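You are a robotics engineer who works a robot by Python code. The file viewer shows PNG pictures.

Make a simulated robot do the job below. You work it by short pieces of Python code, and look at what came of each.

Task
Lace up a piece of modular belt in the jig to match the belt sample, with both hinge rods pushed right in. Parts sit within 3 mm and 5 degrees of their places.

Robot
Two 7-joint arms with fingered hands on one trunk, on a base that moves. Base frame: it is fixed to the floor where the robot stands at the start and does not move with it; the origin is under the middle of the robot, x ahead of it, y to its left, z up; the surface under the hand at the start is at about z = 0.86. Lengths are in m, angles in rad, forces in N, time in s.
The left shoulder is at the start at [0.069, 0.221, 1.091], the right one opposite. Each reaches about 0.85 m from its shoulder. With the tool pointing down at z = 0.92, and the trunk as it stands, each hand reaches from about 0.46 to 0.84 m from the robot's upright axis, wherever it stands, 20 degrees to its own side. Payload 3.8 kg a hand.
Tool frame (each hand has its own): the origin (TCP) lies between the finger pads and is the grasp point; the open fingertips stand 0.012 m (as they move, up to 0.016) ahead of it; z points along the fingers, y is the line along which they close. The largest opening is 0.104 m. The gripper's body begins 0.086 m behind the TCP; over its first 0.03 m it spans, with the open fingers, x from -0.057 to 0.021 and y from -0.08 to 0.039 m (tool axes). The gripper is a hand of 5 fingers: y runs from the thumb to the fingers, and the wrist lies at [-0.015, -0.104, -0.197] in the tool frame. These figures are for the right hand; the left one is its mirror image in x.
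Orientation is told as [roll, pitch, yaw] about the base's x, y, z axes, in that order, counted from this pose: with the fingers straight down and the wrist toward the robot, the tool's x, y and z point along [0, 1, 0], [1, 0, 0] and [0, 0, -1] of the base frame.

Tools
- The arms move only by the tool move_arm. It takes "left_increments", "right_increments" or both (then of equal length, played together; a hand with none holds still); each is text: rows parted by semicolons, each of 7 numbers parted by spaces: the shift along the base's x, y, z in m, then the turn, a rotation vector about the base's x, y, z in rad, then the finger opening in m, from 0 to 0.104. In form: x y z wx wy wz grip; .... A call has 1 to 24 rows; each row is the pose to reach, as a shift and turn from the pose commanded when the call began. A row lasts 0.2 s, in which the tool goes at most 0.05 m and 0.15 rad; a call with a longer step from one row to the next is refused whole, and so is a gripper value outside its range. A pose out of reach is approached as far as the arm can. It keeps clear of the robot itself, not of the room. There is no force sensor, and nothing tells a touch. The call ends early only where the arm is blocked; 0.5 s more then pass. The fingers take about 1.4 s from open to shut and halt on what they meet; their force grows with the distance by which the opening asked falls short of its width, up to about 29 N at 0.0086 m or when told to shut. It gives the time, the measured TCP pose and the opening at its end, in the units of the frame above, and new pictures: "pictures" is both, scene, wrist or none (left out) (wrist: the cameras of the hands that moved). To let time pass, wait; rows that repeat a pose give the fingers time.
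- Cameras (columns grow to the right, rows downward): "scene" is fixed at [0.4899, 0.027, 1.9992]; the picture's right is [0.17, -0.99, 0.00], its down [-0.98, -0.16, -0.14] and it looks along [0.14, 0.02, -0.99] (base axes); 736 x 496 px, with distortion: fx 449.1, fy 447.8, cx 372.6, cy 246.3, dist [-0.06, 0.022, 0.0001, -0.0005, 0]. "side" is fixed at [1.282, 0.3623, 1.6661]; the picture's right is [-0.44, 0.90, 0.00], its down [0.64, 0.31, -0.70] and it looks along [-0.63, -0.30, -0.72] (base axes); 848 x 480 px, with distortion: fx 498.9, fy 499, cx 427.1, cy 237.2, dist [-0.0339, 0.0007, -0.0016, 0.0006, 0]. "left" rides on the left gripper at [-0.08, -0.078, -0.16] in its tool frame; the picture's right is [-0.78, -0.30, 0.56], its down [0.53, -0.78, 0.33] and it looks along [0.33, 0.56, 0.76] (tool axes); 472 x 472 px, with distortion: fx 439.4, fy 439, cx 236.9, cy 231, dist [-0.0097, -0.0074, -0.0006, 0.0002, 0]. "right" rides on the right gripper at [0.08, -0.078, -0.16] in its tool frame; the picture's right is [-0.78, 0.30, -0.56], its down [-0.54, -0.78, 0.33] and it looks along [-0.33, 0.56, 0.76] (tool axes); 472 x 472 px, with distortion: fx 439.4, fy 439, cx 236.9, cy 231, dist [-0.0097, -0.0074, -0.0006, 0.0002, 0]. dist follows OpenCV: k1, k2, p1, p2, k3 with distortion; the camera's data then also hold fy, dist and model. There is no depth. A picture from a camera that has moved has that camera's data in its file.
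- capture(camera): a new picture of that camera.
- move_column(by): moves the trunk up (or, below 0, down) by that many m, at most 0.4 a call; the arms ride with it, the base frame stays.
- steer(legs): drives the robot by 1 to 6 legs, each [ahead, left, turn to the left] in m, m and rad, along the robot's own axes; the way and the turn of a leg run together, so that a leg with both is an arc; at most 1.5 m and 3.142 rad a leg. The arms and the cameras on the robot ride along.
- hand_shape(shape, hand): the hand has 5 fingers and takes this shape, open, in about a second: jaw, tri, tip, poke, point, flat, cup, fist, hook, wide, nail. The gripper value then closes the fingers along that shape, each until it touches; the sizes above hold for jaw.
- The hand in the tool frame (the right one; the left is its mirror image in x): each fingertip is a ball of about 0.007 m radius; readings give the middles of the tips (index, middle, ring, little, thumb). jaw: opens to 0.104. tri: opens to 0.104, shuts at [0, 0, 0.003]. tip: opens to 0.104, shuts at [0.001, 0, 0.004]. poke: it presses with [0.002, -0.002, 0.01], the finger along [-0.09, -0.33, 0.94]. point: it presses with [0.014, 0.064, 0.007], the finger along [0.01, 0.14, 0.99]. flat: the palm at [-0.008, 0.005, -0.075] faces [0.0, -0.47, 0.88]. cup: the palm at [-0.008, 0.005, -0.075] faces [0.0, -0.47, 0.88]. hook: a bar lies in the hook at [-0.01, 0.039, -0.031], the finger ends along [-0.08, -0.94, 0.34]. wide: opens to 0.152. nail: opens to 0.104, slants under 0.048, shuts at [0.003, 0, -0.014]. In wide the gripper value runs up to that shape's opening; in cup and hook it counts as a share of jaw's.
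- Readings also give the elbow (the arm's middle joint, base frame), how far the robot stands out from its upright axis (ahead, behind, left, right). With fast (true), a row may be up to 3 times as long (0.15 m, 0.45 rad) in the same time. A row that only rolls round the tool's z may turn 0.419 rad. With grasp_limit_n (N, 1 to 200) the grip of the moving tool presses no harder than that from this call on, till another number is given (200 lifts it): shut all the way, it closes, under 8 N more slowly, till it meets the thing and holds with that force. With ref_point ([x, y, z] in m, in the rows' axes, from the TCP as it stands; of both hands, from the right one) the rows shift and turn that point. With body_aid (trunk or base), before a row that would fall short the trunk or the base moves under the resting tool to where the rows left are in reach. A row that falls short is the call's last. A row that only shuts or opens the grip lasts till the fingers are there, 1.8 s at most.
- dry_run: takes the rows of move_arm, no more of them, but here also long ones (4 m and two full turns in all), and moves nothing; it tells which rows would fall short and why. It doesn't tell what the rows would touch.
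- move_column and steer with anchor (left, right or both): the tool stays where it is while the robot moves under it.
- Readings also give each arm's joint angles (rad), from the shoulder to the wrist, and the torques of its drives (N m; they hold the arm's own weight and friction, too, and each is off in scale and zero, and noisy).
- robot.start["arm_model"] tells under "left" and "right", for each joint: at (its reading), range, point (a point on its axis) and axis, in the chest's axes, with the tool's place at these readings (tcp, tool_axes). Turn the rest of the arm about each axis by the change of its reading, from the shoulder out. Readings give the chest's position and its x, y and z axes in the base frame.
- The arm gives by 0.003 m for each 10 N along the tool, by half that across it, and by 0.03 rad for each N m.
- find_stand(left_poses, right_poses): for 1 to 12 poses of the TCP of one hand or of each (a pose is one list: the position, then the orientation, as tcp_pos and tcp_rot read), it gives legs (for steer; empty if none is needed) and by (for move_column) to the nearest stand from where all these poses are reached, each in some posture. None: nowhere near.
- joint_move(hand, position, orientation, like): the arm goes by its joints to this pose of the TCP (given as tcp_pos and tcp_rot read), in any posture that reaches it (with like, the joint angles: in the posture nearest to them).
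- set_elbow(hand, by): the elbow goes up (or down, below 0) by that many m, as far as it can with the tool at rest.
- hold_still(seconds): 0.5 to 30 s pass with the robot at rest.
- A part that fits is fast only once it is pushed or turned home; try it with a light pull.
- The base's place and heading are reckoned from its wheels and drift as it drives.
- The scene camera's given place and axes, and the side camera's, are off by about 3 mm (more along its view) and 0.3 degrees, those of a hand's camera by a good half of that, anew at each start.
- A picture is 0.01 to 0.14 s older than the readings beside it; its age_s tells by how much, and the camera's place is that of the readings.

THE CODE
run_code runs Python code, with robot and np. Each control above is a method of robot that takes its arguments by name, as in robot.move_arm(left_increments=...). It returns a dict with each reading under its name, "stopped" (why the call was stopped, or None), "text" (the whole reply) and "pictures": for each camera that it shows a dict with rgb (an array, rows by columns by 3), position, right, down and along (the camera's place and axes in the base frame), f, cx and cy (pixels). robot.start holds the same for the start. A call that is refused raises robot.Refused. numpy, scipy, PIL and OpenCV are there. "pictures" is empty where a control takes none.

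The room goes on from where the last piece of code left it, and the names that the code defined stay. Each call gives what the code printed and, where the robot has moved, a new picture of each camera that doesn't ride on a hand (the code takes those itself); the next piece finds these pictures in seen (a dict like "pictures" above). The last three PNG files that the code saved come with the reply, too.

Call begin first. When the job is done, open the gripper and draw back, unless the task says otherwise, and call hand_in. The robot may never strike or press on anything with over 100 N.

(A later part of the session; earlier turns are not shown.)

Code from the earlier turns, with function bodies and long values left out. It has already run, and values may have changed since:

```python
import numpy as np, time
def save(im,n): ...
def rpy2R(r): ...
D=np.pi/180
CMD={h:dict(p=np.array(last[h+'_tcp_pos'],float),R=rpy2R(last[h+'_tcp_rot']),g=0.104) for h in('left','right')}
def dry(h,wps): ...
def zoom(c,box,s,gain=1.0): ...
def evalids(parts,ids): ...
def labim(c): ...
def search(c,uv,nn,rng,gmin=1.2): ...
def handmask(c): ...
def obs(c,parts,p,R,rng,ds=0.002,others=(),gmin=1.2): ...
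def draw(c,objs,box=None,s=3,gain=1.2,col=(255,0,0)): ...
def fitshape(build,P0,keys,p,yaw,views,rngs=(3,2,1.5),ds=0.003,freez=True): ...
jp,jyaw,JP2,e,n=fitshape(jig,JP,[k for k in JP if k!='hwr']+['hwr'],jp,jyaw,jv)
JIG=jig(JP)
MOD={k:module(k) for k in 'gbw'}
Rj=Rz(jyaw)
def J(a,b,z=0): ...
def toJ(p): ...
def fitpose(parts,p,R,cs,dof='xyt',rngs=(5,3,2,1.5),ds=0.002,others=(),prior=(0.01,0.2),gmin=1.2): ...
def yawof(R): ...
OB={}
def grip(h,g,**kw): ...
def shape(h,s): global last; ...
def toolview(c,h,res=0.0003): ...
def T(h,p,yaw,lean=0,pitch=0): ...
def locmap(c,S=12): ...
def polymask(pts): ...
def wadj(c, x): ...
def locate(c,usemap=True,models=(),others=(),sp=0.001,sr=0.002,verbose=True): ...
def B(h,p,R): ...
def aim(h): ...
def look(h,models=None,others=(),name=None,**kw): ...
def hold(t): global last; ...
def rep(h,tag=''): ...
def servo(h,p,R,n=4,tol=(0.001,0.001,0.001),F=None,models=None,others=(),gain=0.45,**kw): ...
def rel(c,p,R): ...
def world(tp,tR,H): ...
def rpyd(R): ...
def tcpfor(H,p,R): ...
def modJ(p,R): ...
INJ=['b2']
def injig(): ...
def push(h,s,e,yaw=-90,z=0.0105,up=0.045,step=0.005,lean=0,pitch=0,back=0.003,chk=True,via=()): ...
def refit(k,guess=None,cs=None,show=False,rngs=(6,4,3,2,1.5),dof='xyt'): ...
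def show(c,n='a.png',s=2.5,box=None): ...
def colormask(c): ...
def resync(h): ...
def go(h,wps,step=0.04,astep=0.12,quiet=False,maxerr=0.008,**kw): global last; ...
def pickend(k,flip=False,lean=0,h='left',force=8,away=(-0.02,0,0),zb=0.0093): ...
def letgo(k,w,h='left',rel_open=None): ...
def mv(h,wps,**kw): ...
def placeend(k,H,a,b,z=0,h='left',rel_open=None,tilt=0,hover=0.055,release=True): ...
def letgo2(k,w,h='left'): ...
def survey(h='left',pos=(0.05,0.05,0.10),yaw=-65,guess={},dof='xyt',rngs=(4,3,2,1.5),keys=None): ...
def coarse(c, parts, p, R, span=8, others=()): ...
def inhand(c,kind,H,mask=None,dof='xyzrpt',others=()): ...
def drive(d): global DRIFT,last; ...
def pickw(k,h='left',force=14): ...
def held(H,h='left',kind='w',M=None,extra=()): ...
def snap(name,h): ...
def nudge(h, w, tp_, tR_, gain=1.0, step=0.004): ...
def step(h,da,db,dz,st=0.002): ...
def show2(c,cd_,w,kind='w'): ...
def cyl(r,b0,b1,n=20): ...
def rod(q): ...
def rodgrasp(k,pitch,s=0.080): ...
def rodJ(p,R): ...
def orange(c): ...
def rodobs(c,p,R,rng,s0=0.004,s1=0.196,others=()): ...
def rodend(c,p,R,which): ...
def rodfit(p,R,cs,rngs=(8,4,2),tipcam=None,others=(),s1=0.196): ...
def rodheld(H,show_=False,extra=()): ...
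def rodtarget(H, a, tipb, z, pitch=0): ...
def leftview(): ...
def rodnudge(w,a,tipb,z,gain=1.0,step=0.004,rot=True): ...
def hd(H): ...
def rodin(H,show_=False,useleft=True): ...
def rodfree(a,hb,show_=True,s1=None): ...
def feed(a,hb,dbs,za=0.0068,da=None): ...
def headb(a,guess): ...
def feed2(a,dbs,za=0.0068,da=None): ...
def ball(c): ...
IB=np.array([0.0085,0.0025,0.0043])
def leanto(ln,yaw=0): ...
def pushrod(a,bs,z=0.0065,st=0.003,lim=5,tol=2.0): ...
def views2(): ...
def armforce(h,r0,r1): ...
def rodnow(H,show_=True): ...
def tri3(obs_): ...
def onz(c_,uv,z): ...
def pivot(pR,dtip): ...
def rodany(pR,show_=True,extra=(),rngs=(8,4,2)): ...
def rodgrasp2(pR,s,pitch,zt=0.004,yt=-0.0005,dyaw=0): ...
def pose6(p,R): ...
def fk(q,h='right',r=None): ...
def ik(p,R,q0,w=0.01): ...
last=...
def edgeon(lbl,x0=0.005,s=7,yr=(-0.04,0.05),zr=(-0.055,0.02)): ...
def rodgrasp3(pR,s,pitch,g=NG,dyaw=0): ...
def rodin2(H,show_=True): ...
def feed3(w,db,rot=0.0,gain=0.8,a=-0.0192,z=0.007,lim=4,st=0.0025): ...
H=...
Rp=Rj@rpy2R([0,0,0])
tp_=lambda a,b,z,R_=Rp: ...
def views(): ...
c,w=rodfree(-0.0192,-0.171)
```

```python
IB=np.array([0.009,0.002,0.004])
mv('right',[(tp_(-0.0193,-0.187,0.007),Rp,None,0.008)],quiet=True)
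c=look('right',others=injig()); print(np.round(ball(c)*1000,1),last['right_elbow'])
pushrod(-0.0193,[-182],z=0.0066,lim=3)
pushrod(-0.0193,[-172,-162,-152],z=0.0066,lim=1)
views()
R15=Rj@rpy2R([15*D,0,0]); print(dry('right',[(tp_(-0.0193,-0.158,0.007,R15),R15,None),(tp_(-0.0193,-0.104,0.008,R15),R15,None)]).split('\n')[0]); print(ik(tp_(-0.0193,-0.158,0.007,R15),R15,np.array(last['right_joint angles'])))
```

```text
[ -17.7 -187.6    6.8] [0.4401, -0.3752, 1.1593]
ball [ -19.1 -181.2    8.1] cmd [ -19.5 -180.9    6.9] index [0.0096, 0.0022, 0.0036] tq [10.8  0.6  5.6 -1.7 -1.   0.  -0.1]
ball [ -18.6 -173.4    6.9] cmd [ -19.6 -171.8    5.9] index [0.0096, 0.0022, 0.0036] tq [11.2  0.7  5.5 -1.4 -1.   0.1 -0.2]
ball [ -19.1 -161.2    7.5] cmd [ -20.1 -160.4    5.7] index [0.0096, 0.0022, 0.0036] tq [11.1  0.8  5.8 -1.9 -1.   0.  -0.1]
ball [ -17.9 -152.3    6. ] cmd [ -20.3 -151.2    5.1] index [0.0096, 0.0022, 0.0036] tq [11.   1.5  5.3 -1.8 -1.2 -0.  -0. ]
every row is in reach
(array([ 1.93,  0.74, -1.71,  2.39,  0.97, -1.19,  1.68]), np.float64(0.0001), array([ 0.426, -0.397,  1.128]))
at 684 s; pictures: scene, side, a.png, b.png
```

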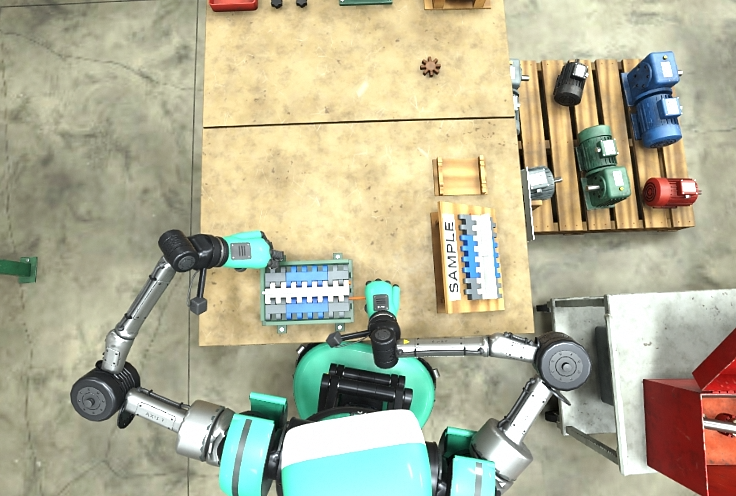

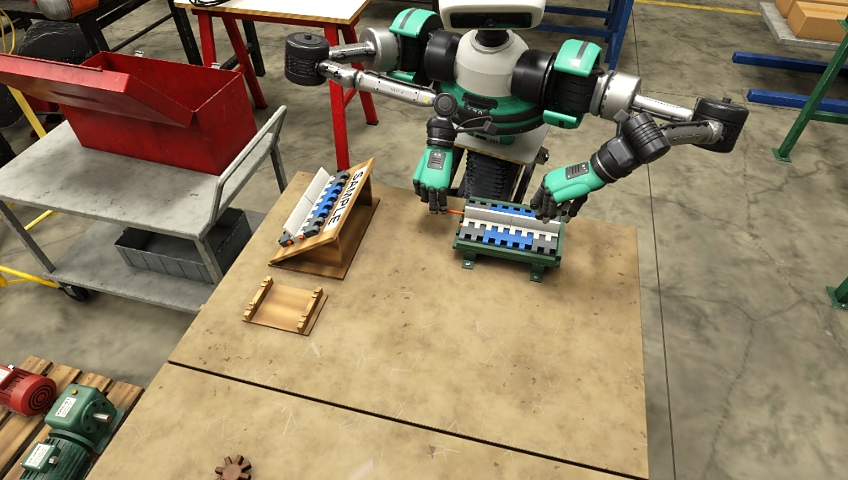

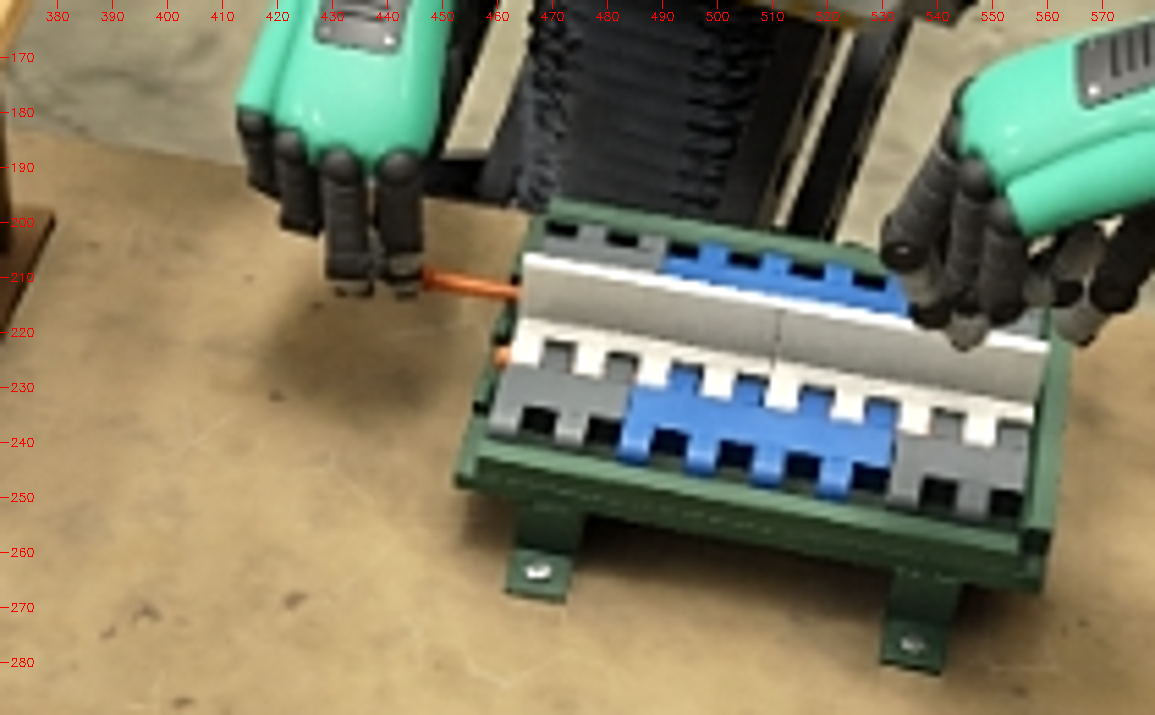

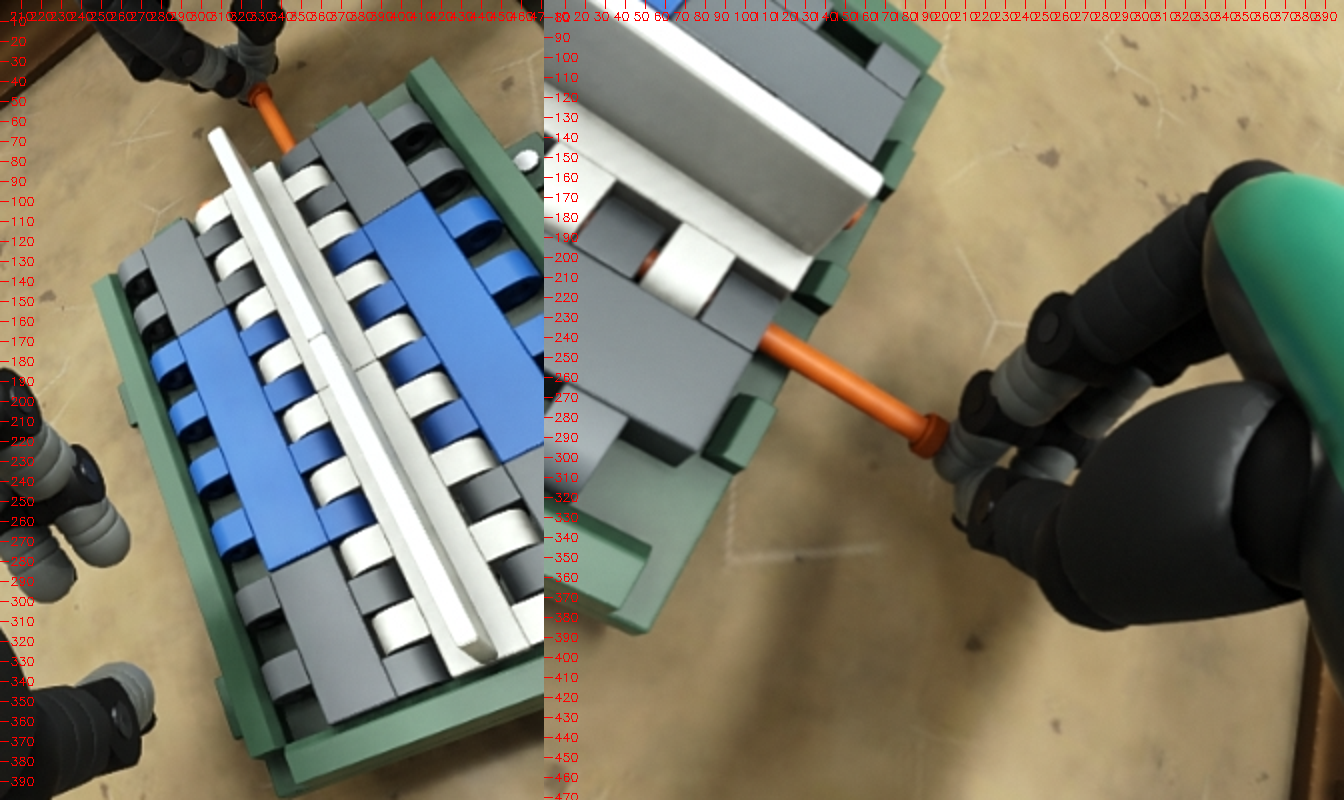

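```python
step('right',0,-6,0,0.004)
leanto(15,0)
pushrod(-0.0193,[-154],z=0.007,lim=3)
pushrod(-0.0193,[-143,-132,-122],z=0.0078,lim=1)
views()
```

```text
ball [ -19.1 -158.6    5.4] elbow [0.4276, -0.3963, 1.126]
ball [ -19.1 -154.2    6.3] cmd [ -20.4 -152.6    6.2] index [0.0096, 0.0022, 0.0036] tq [10.2  0.5  6.  -1.  -1.1  0.2 -0. ]
ball [ -20.9 -142.2    9.5] cmd [ -20.5 -141.3    7.2] index [0.0096, 0.0022, 0.0036] tq [11.   0.5  5.8 -0.8 -1.   0.2 -0. ]
ball [ -17.4 -131.9    6.4] cmd [ -19.5 -131.1    6.2] index [0.0096, 0.0022, 0.0036] tq [11.3  1.2  5.7 -1.3 -0.9  0.3 -0.2]
ball [ -19.1 -122.4    7.6] cmd [ -20.5 -121.1    7.2] index [0.0096, 0.0022, 0.0036] tq [11.7  0.4  5.8 -1.  -1.   0.2 -0.1]
at 691 s; pictures: scene, side, a.png, b.png
```

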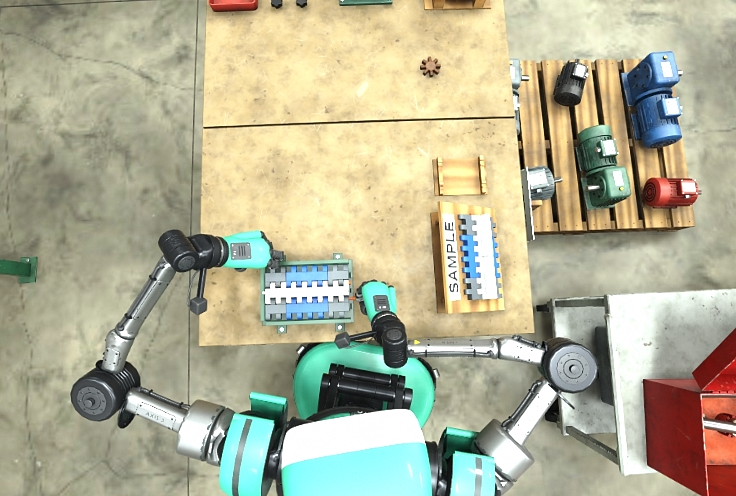

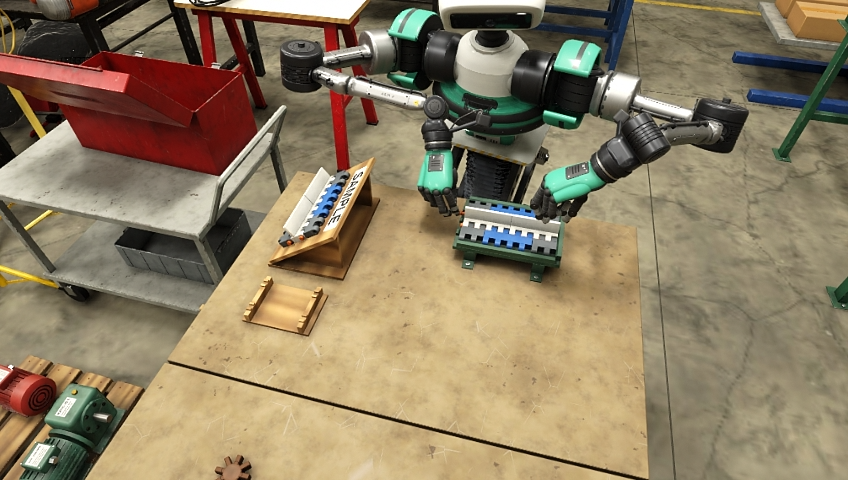

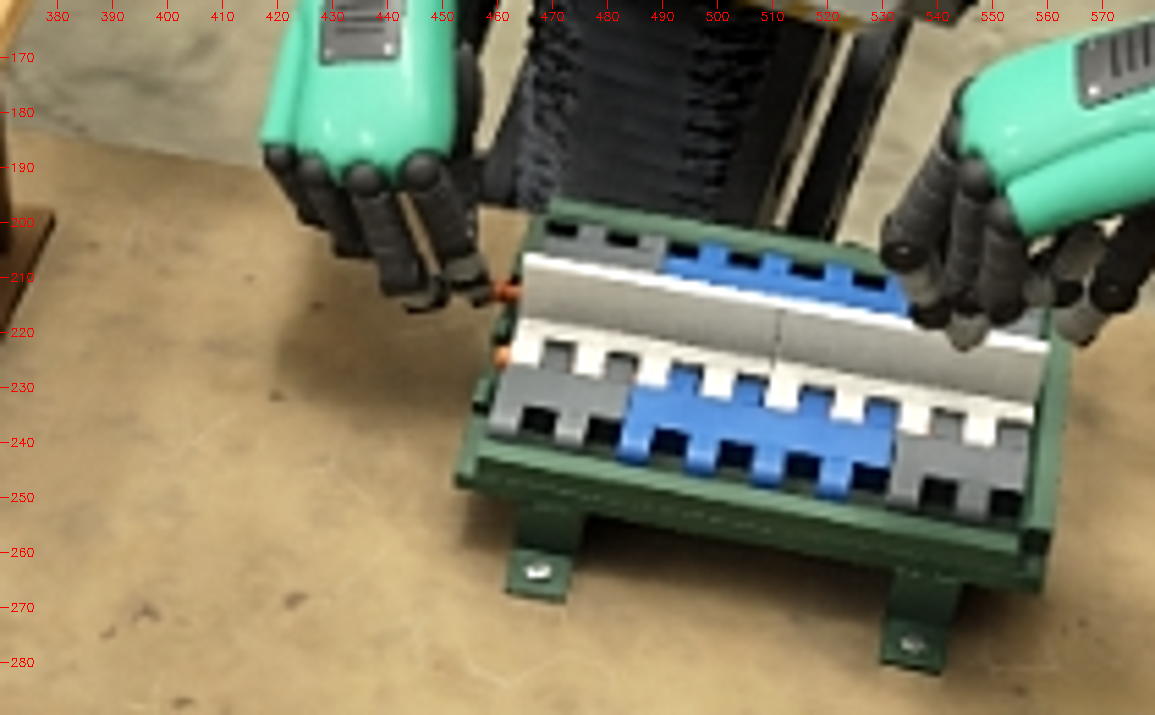

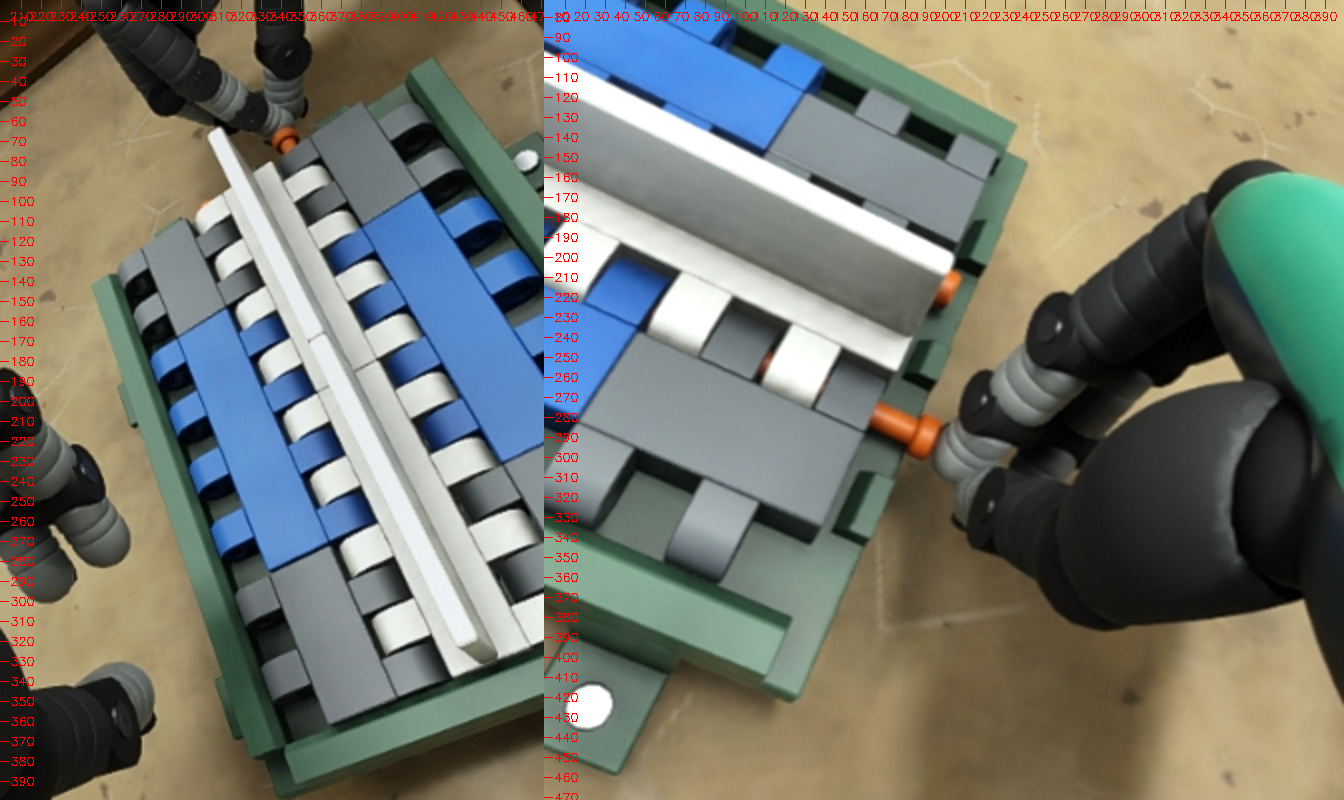

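```python
pushrod(-0.0193,[-117,-113.5],z=0.0084,lim=0.7,st=0.002,tol=1.5)
r0=last
for i in range(7):
    step('right',0,1.5,0,0.0015)
    c=look('right',others=injig()); dt=armforce('right',r0,last); lag=toJ(CMD['right']['p']+CMD['right']['R']@IB)[1]-ball(c)[1]
    print('ball',np.round(ball(c)*1000,1),'lag',round(lag*1000,1),'dtq',dt)
    if lag>0.0058 or np.abs(dt).max()>3.5: break
views2()
```

```text
ball [ -18.2 -117.5    8.1] cmd [ -20.6 -115.8    7.7] index [0.0096, 0.0022, 0.0036] tq [11.6  0.9  5.8 -1.2 -1.1  0.3 -0.1]
ball [ -19.2 -113.8    7.9] cmd [ -21.3 -111.7    7.9] index [0.0096, 0.0022, 0.0036] tq [11.3  1.   5.4 -1.2 -1.1  0.3 -0.2]
ball [ -20.  -112.3    8.7] lag 2.1 dtq [-0.35 -0.65  0.28  0.08  0.06  0.02  0.04]
ball [ -19.7 -112.     8.6] lag 3.3 dtq [-0.33 -1.06  0.85  0.61  0.15  0.36  0.09]
ball [ -21.4 -111.2   10.7] lag 4.0 dtq [-0.71 -2.    0.89  1.2   0.31  1.16  0.18]
ball [ -19.8 -110.8    8.9] lag 5.1 dtq [-0.57 -2.36  1.3   1.58  0.35  1.4   0.34]
ball [ -19.5 -110.5    8.9] lag 6.2 dtq [-1.23 -3.08  1.8   1.6   0.2   1.84  0.37]
at 695 s; pictures: scene, side, a.png, b.png
```

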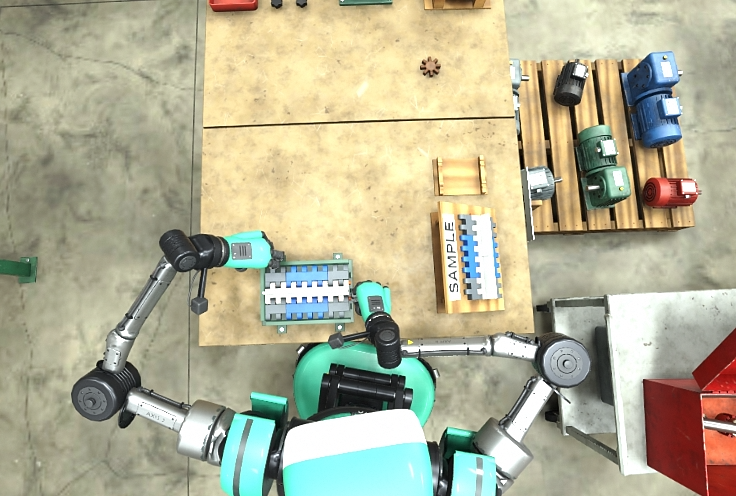

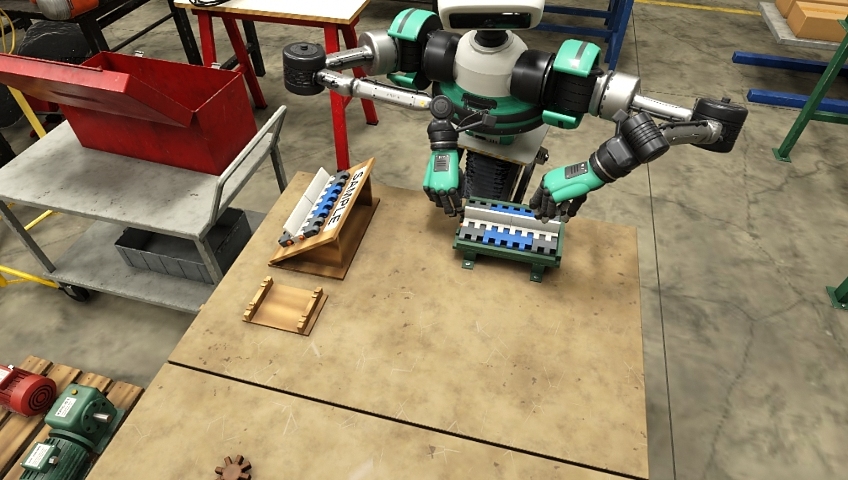

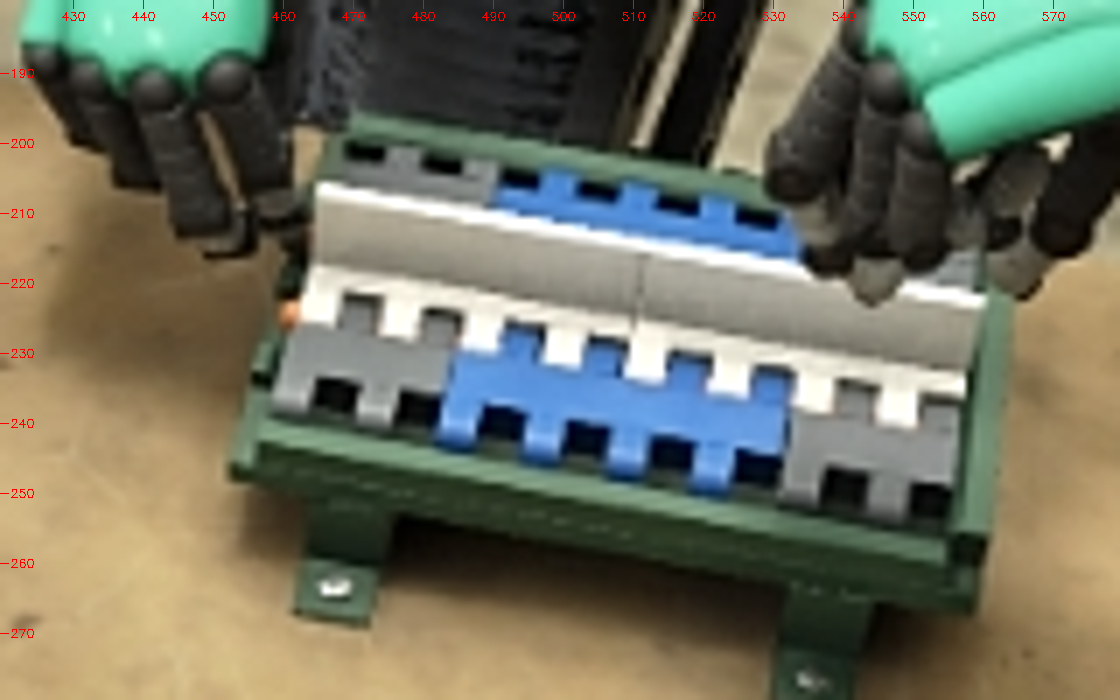

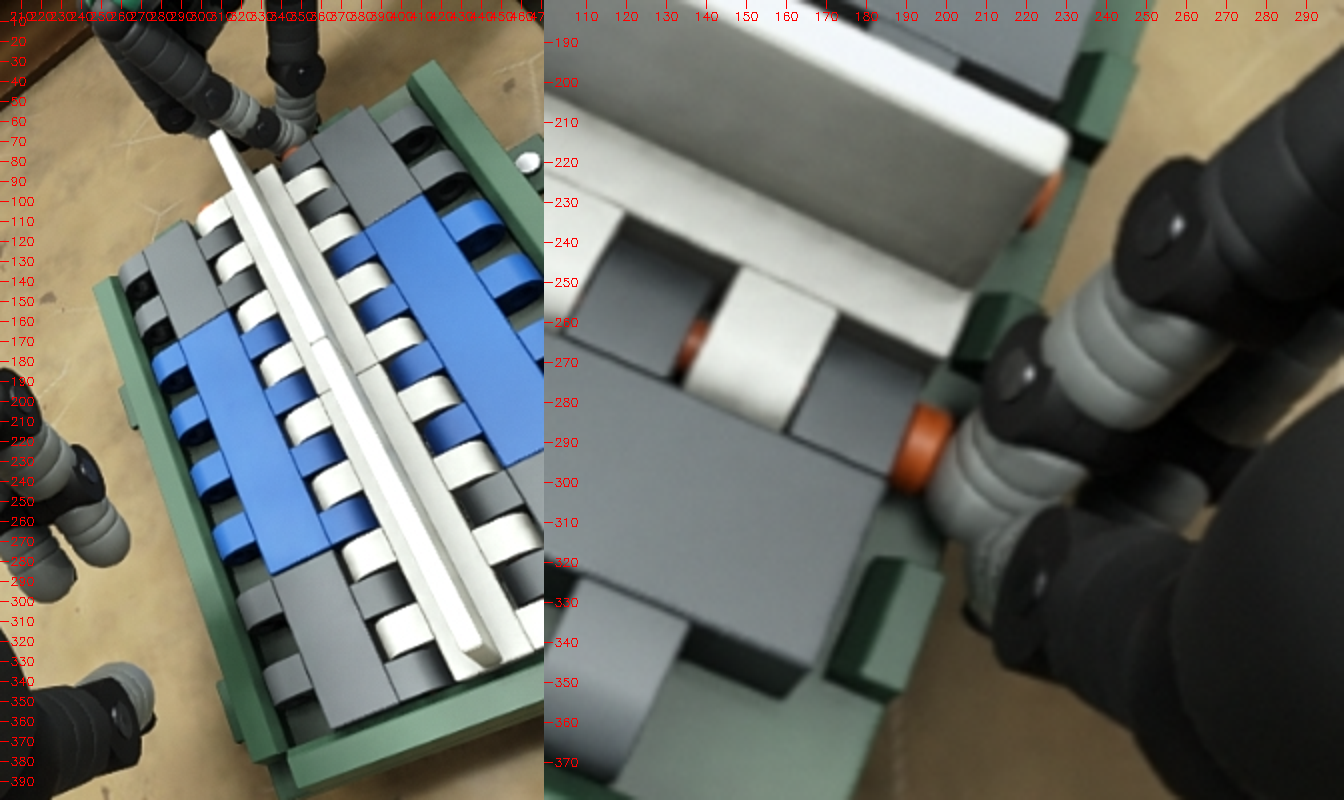

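```python
step('right',0,-12,0,0.003); step('right',0,-30,0,0.01)
cA=look('right',others=injig())
step('right',0,0,40,0.012)
cB=look('right',others=injig()); cl=leftview(); cd_=snap('d','side'); cs_=snap('s','scene')
for k in INJ: refit(k,cs=[cA,cB,cl,cd_],rngs=(3,2,1.5))
print('6dof')
for k in INJ:
    oth=[(JIG,jp,Rj)]+[(MOD[j[0]],)+OB[j] for j in INJ if j!=k]
    p,R,e=fitpose(MOD[k[0]],*OB[k],[cA,cB,cl,cd_,cs_],others=oth,rngs=(2,1.5),ds=0.0015,dof='xyzrpt'); print(k,modJ(p,R),e)
rods=[(MOD['r'],J(a,-0.1006,0.007),Rj) for a in (0.0192,-0.0192)]
save(np.hstack([zoom(cA,(20,100,220,320),4),draw(cA,[(JIG,jp,Rj)]+injig()+rods,(20,100,220,320),s=4)]),'a.png')
save(np.hstack([zoom(cB,(0,60,300,400),2.7),zoom(cl,(200,10,472,350),2.7)]),'b.png')
```

```text
b2 a 38.3 b 0.1 z 0.0 rpy [0.   0.   0.28] (0.24, 1050, 0.75)
g1 a 38.5 b 76.7 z 0.0 rpy [0.   0.   0.21] (0.25, 468, 0.81)
g2 a -38.5 b 76.0 z 0.0 rpy [ 0.    0.   -1.37] (0.27, 146, 0.68)
g4 a 38.6 b -75.4 z 0.0 rpy [0.   0.   0.38] (0.27, 761, 0.73)
b1 a -38.4 b 0.7 z 0.0 rpy [0.  0.  0.2] (0.2, 504, 0.81)
g3 a -38.5 b -75.1 z 0.0 rpy [0.   0.   0.96] (0.3, 537, 0.69)
w2 a -0.0 b 51.2 z 0.0 rpy [0.   0.   0.09] (0.22, 1043, 0.84)
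w1 a -0.1 b -49.6 z 0.0 rpy [ 0.    0.   -0.15] (0.35, 1570, 0.64)
6dof
b2 a 38.3 b 0.3 z 0.5 rpy [ 0.36 -0.44  0.18] (0.24, 1530, 0.77)
g1 a 38.6 b 76.8 z -0.2 rpy [ 0.72 -1.07  0.36] (0.25, 693, 0.71)
g2 a -38.5 b 75.1 z -0.6 rpy [-7.09  0.01 -1.1 ] (0.4, 402, 0.6)
g4 a 38.4 b -75.6 z 0.4 rpy [-0.66 -0.3   0.13] (0.31, 1068, 0.72)
b1 a -38.5 b 1.0 z 0.3 rpy [0.44 0.55 0.16] (0.23, 1018, 0.77)
g3 a -38.5 b -74.6 z 0.5 rpy [0.06 0.26 0.49] (0.3, 989, 0.67)
w2 a 0.0 b 51.4 z 0.5 rpy [-0.09 -0.23  0.11] (0.21, 1559, 0.84)
w1 a 0.0 b -49.6 z 0.8 rpy [ 0.21 -0.41 -0.17] (0.28, 2202, 0.71)
at 699 s; pictures: scene, side, a.png, b.png
```

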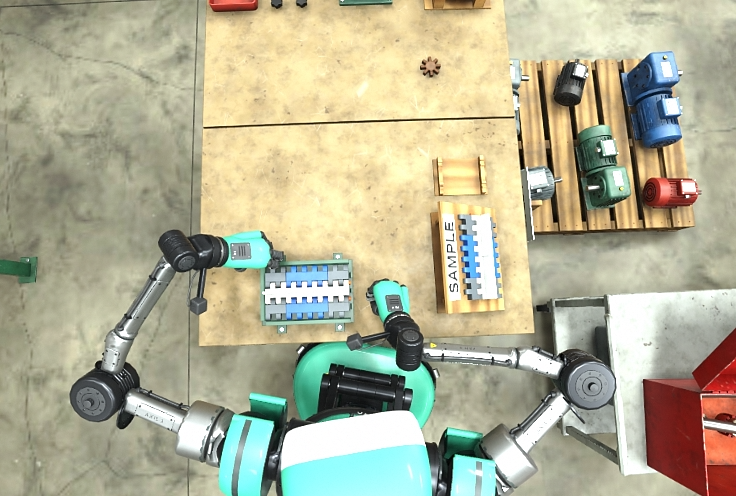

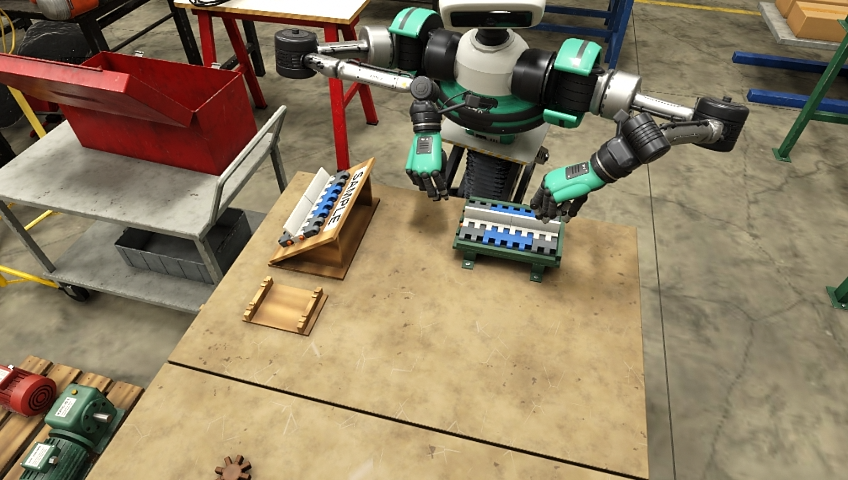

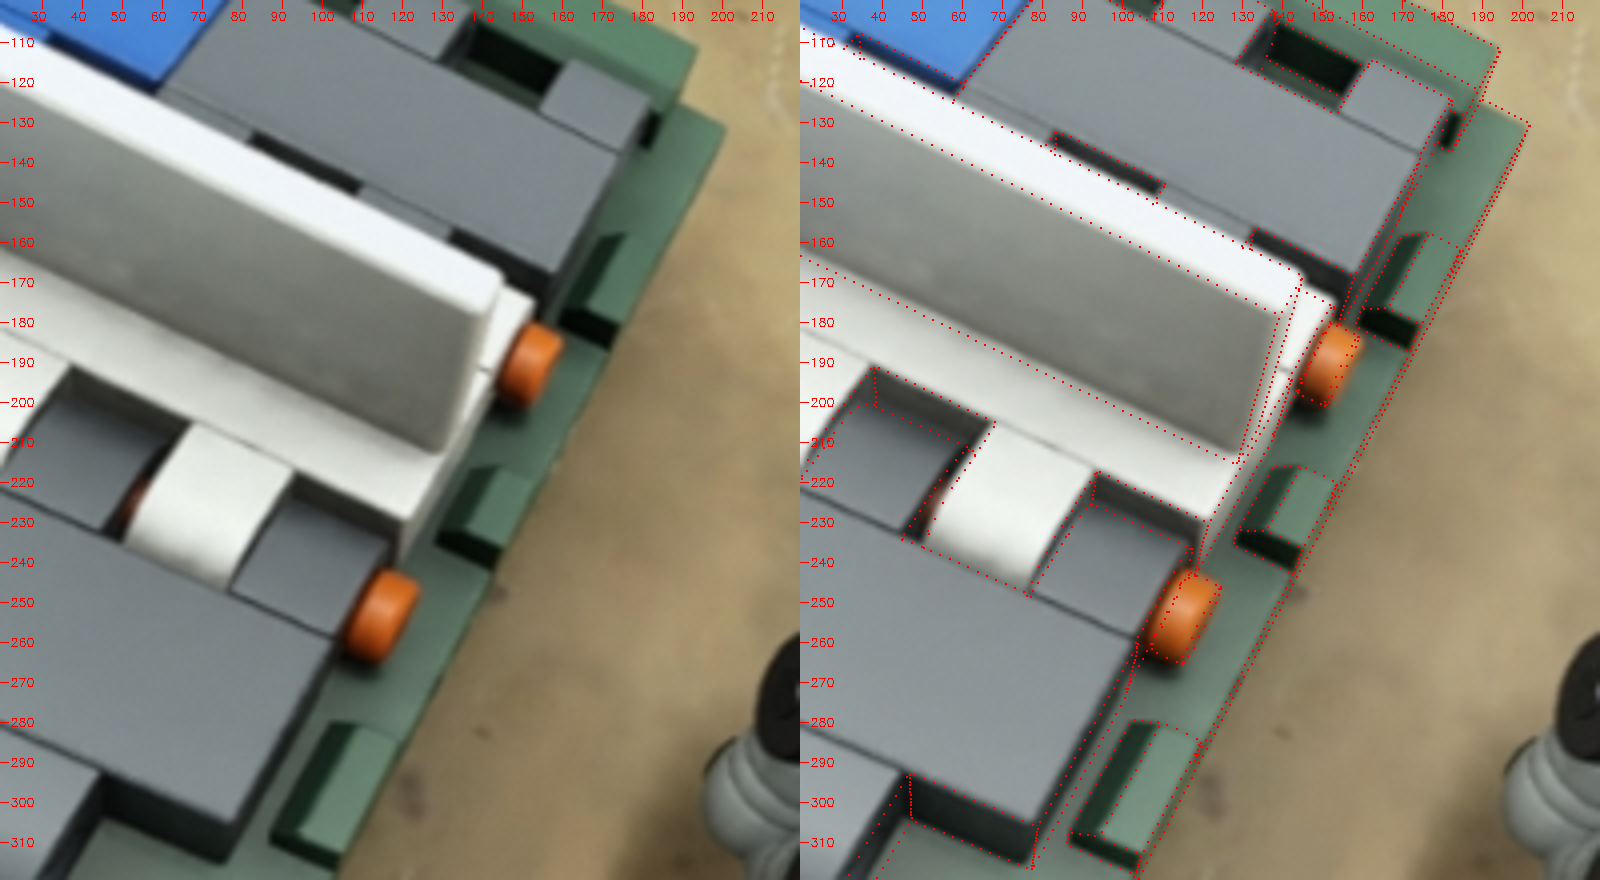

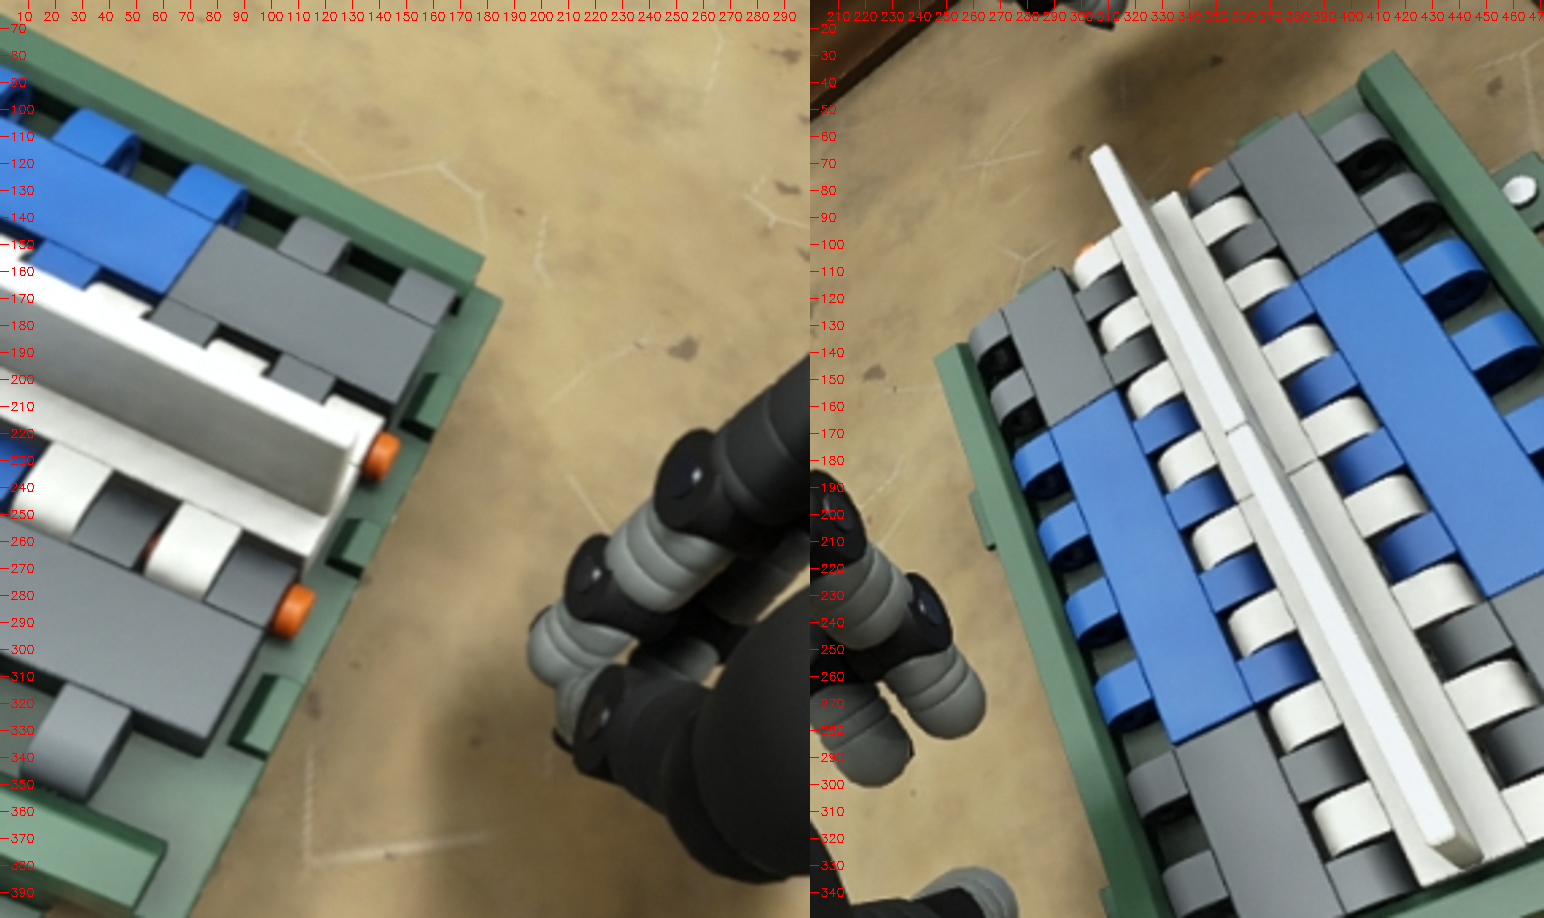

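```python
pl,Rl=aim('left'); p2=pl+Rj@np.array([-0.03,0.11,0.01])
print(dry('left',[(p2,Rl,None)]).split('\n')[0])
mv('left',[(p2,Rl,None,0.02)]); print(last['left_elbow'])
cl2=leftview(); cd_=snap('d','side'); cs_=snap('s','scene')
for k in ['g2','g1','w2','b1','b2']:
    refit(k,cs=[cl2,cd_],rngs=(3,2,1.5))
    oth=[(JIG,jp,Rj)]+[(MOD[j[0]],)+OB[j] for j in INJ if j!=k]
    p,R,e=fitpose(MOD[k[0]],*OB[k],[cl2,cl,cd_,cs_],others=oth,rngs=(2,1.5),ds=0.0015,dof='xyzrpt'); print('   6dof',k,modJ(p,R),e)
save(np.hstack([zoom(cl2,(200,0,472,330),3),draw(cl2,[(JIG,jp,Rj)]+injig(),(200,0,472,330),s=3)]),'a.png')
save(zoom(cs_,(250,190,520,340),6),'b.png')
```

```text
every row is in reach
left p [0.5018 0.3802 1.0276] rpy° [  0.2   0.2 -73.2] err mm [ 2.6  3.9 -1.1] ° [ 0.27 -0.1   0.03] open 0.0237 q [1.96, 1.717, -1.363, 1.894, 2.231, -1.604, -0.962] t 700.3
[0.1826, 0.5134, 1.1015]
g2 a -38.5 b 76.7 z 0.0 rpy [0.   0.   0.21] (0.21, 306, 0.8)
   6dof g2 a -38.4 b 77.0 z 0.1 rpy [ 0.68 -1.19  0.75] (0.32, 659, 0.7)
g1 a 38.4 b 76.6 z 0.0 rpy [0.   0.   0.38] (0.22, 450, 0.86)
   6dof g1 a 38.5 b 76.8 z 0.0 rpy [ 0.76 -0.8   0.37] (0.24, 908, 0.74)
w2 a 0.0 b 51.2 z 0.0 rpy [0.   0.   0.19] (0.22, 1004, 0.87)
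   6dof w2 a 0.0 b 51.4 z 0.4 rpy [-0.09 -0.26  0.14] (0.19, 2107, 0.86)
b1 a -38.4 b 0.8 z 0.0 rpy [0.   0.   0.15] (0.19, 570, 0.85)
   6dof b1 a -38.4 b 0.9 z 0.2 rpy [-0.1   0.13  0.12] (0.23, 1451, 0.78)
b2 a 38.3 b -0.1 z 0.0 rpy [0.   0.   0.03] (0.19, 739, 0.82)
   6dof b2 a 38.3 b 0.2 z 0.3 rpy [ 0.27 -0.15  0.15] (0.23, 1624, 0.77)
at 700 s; pictures: scene, side, a.png, b.png
```

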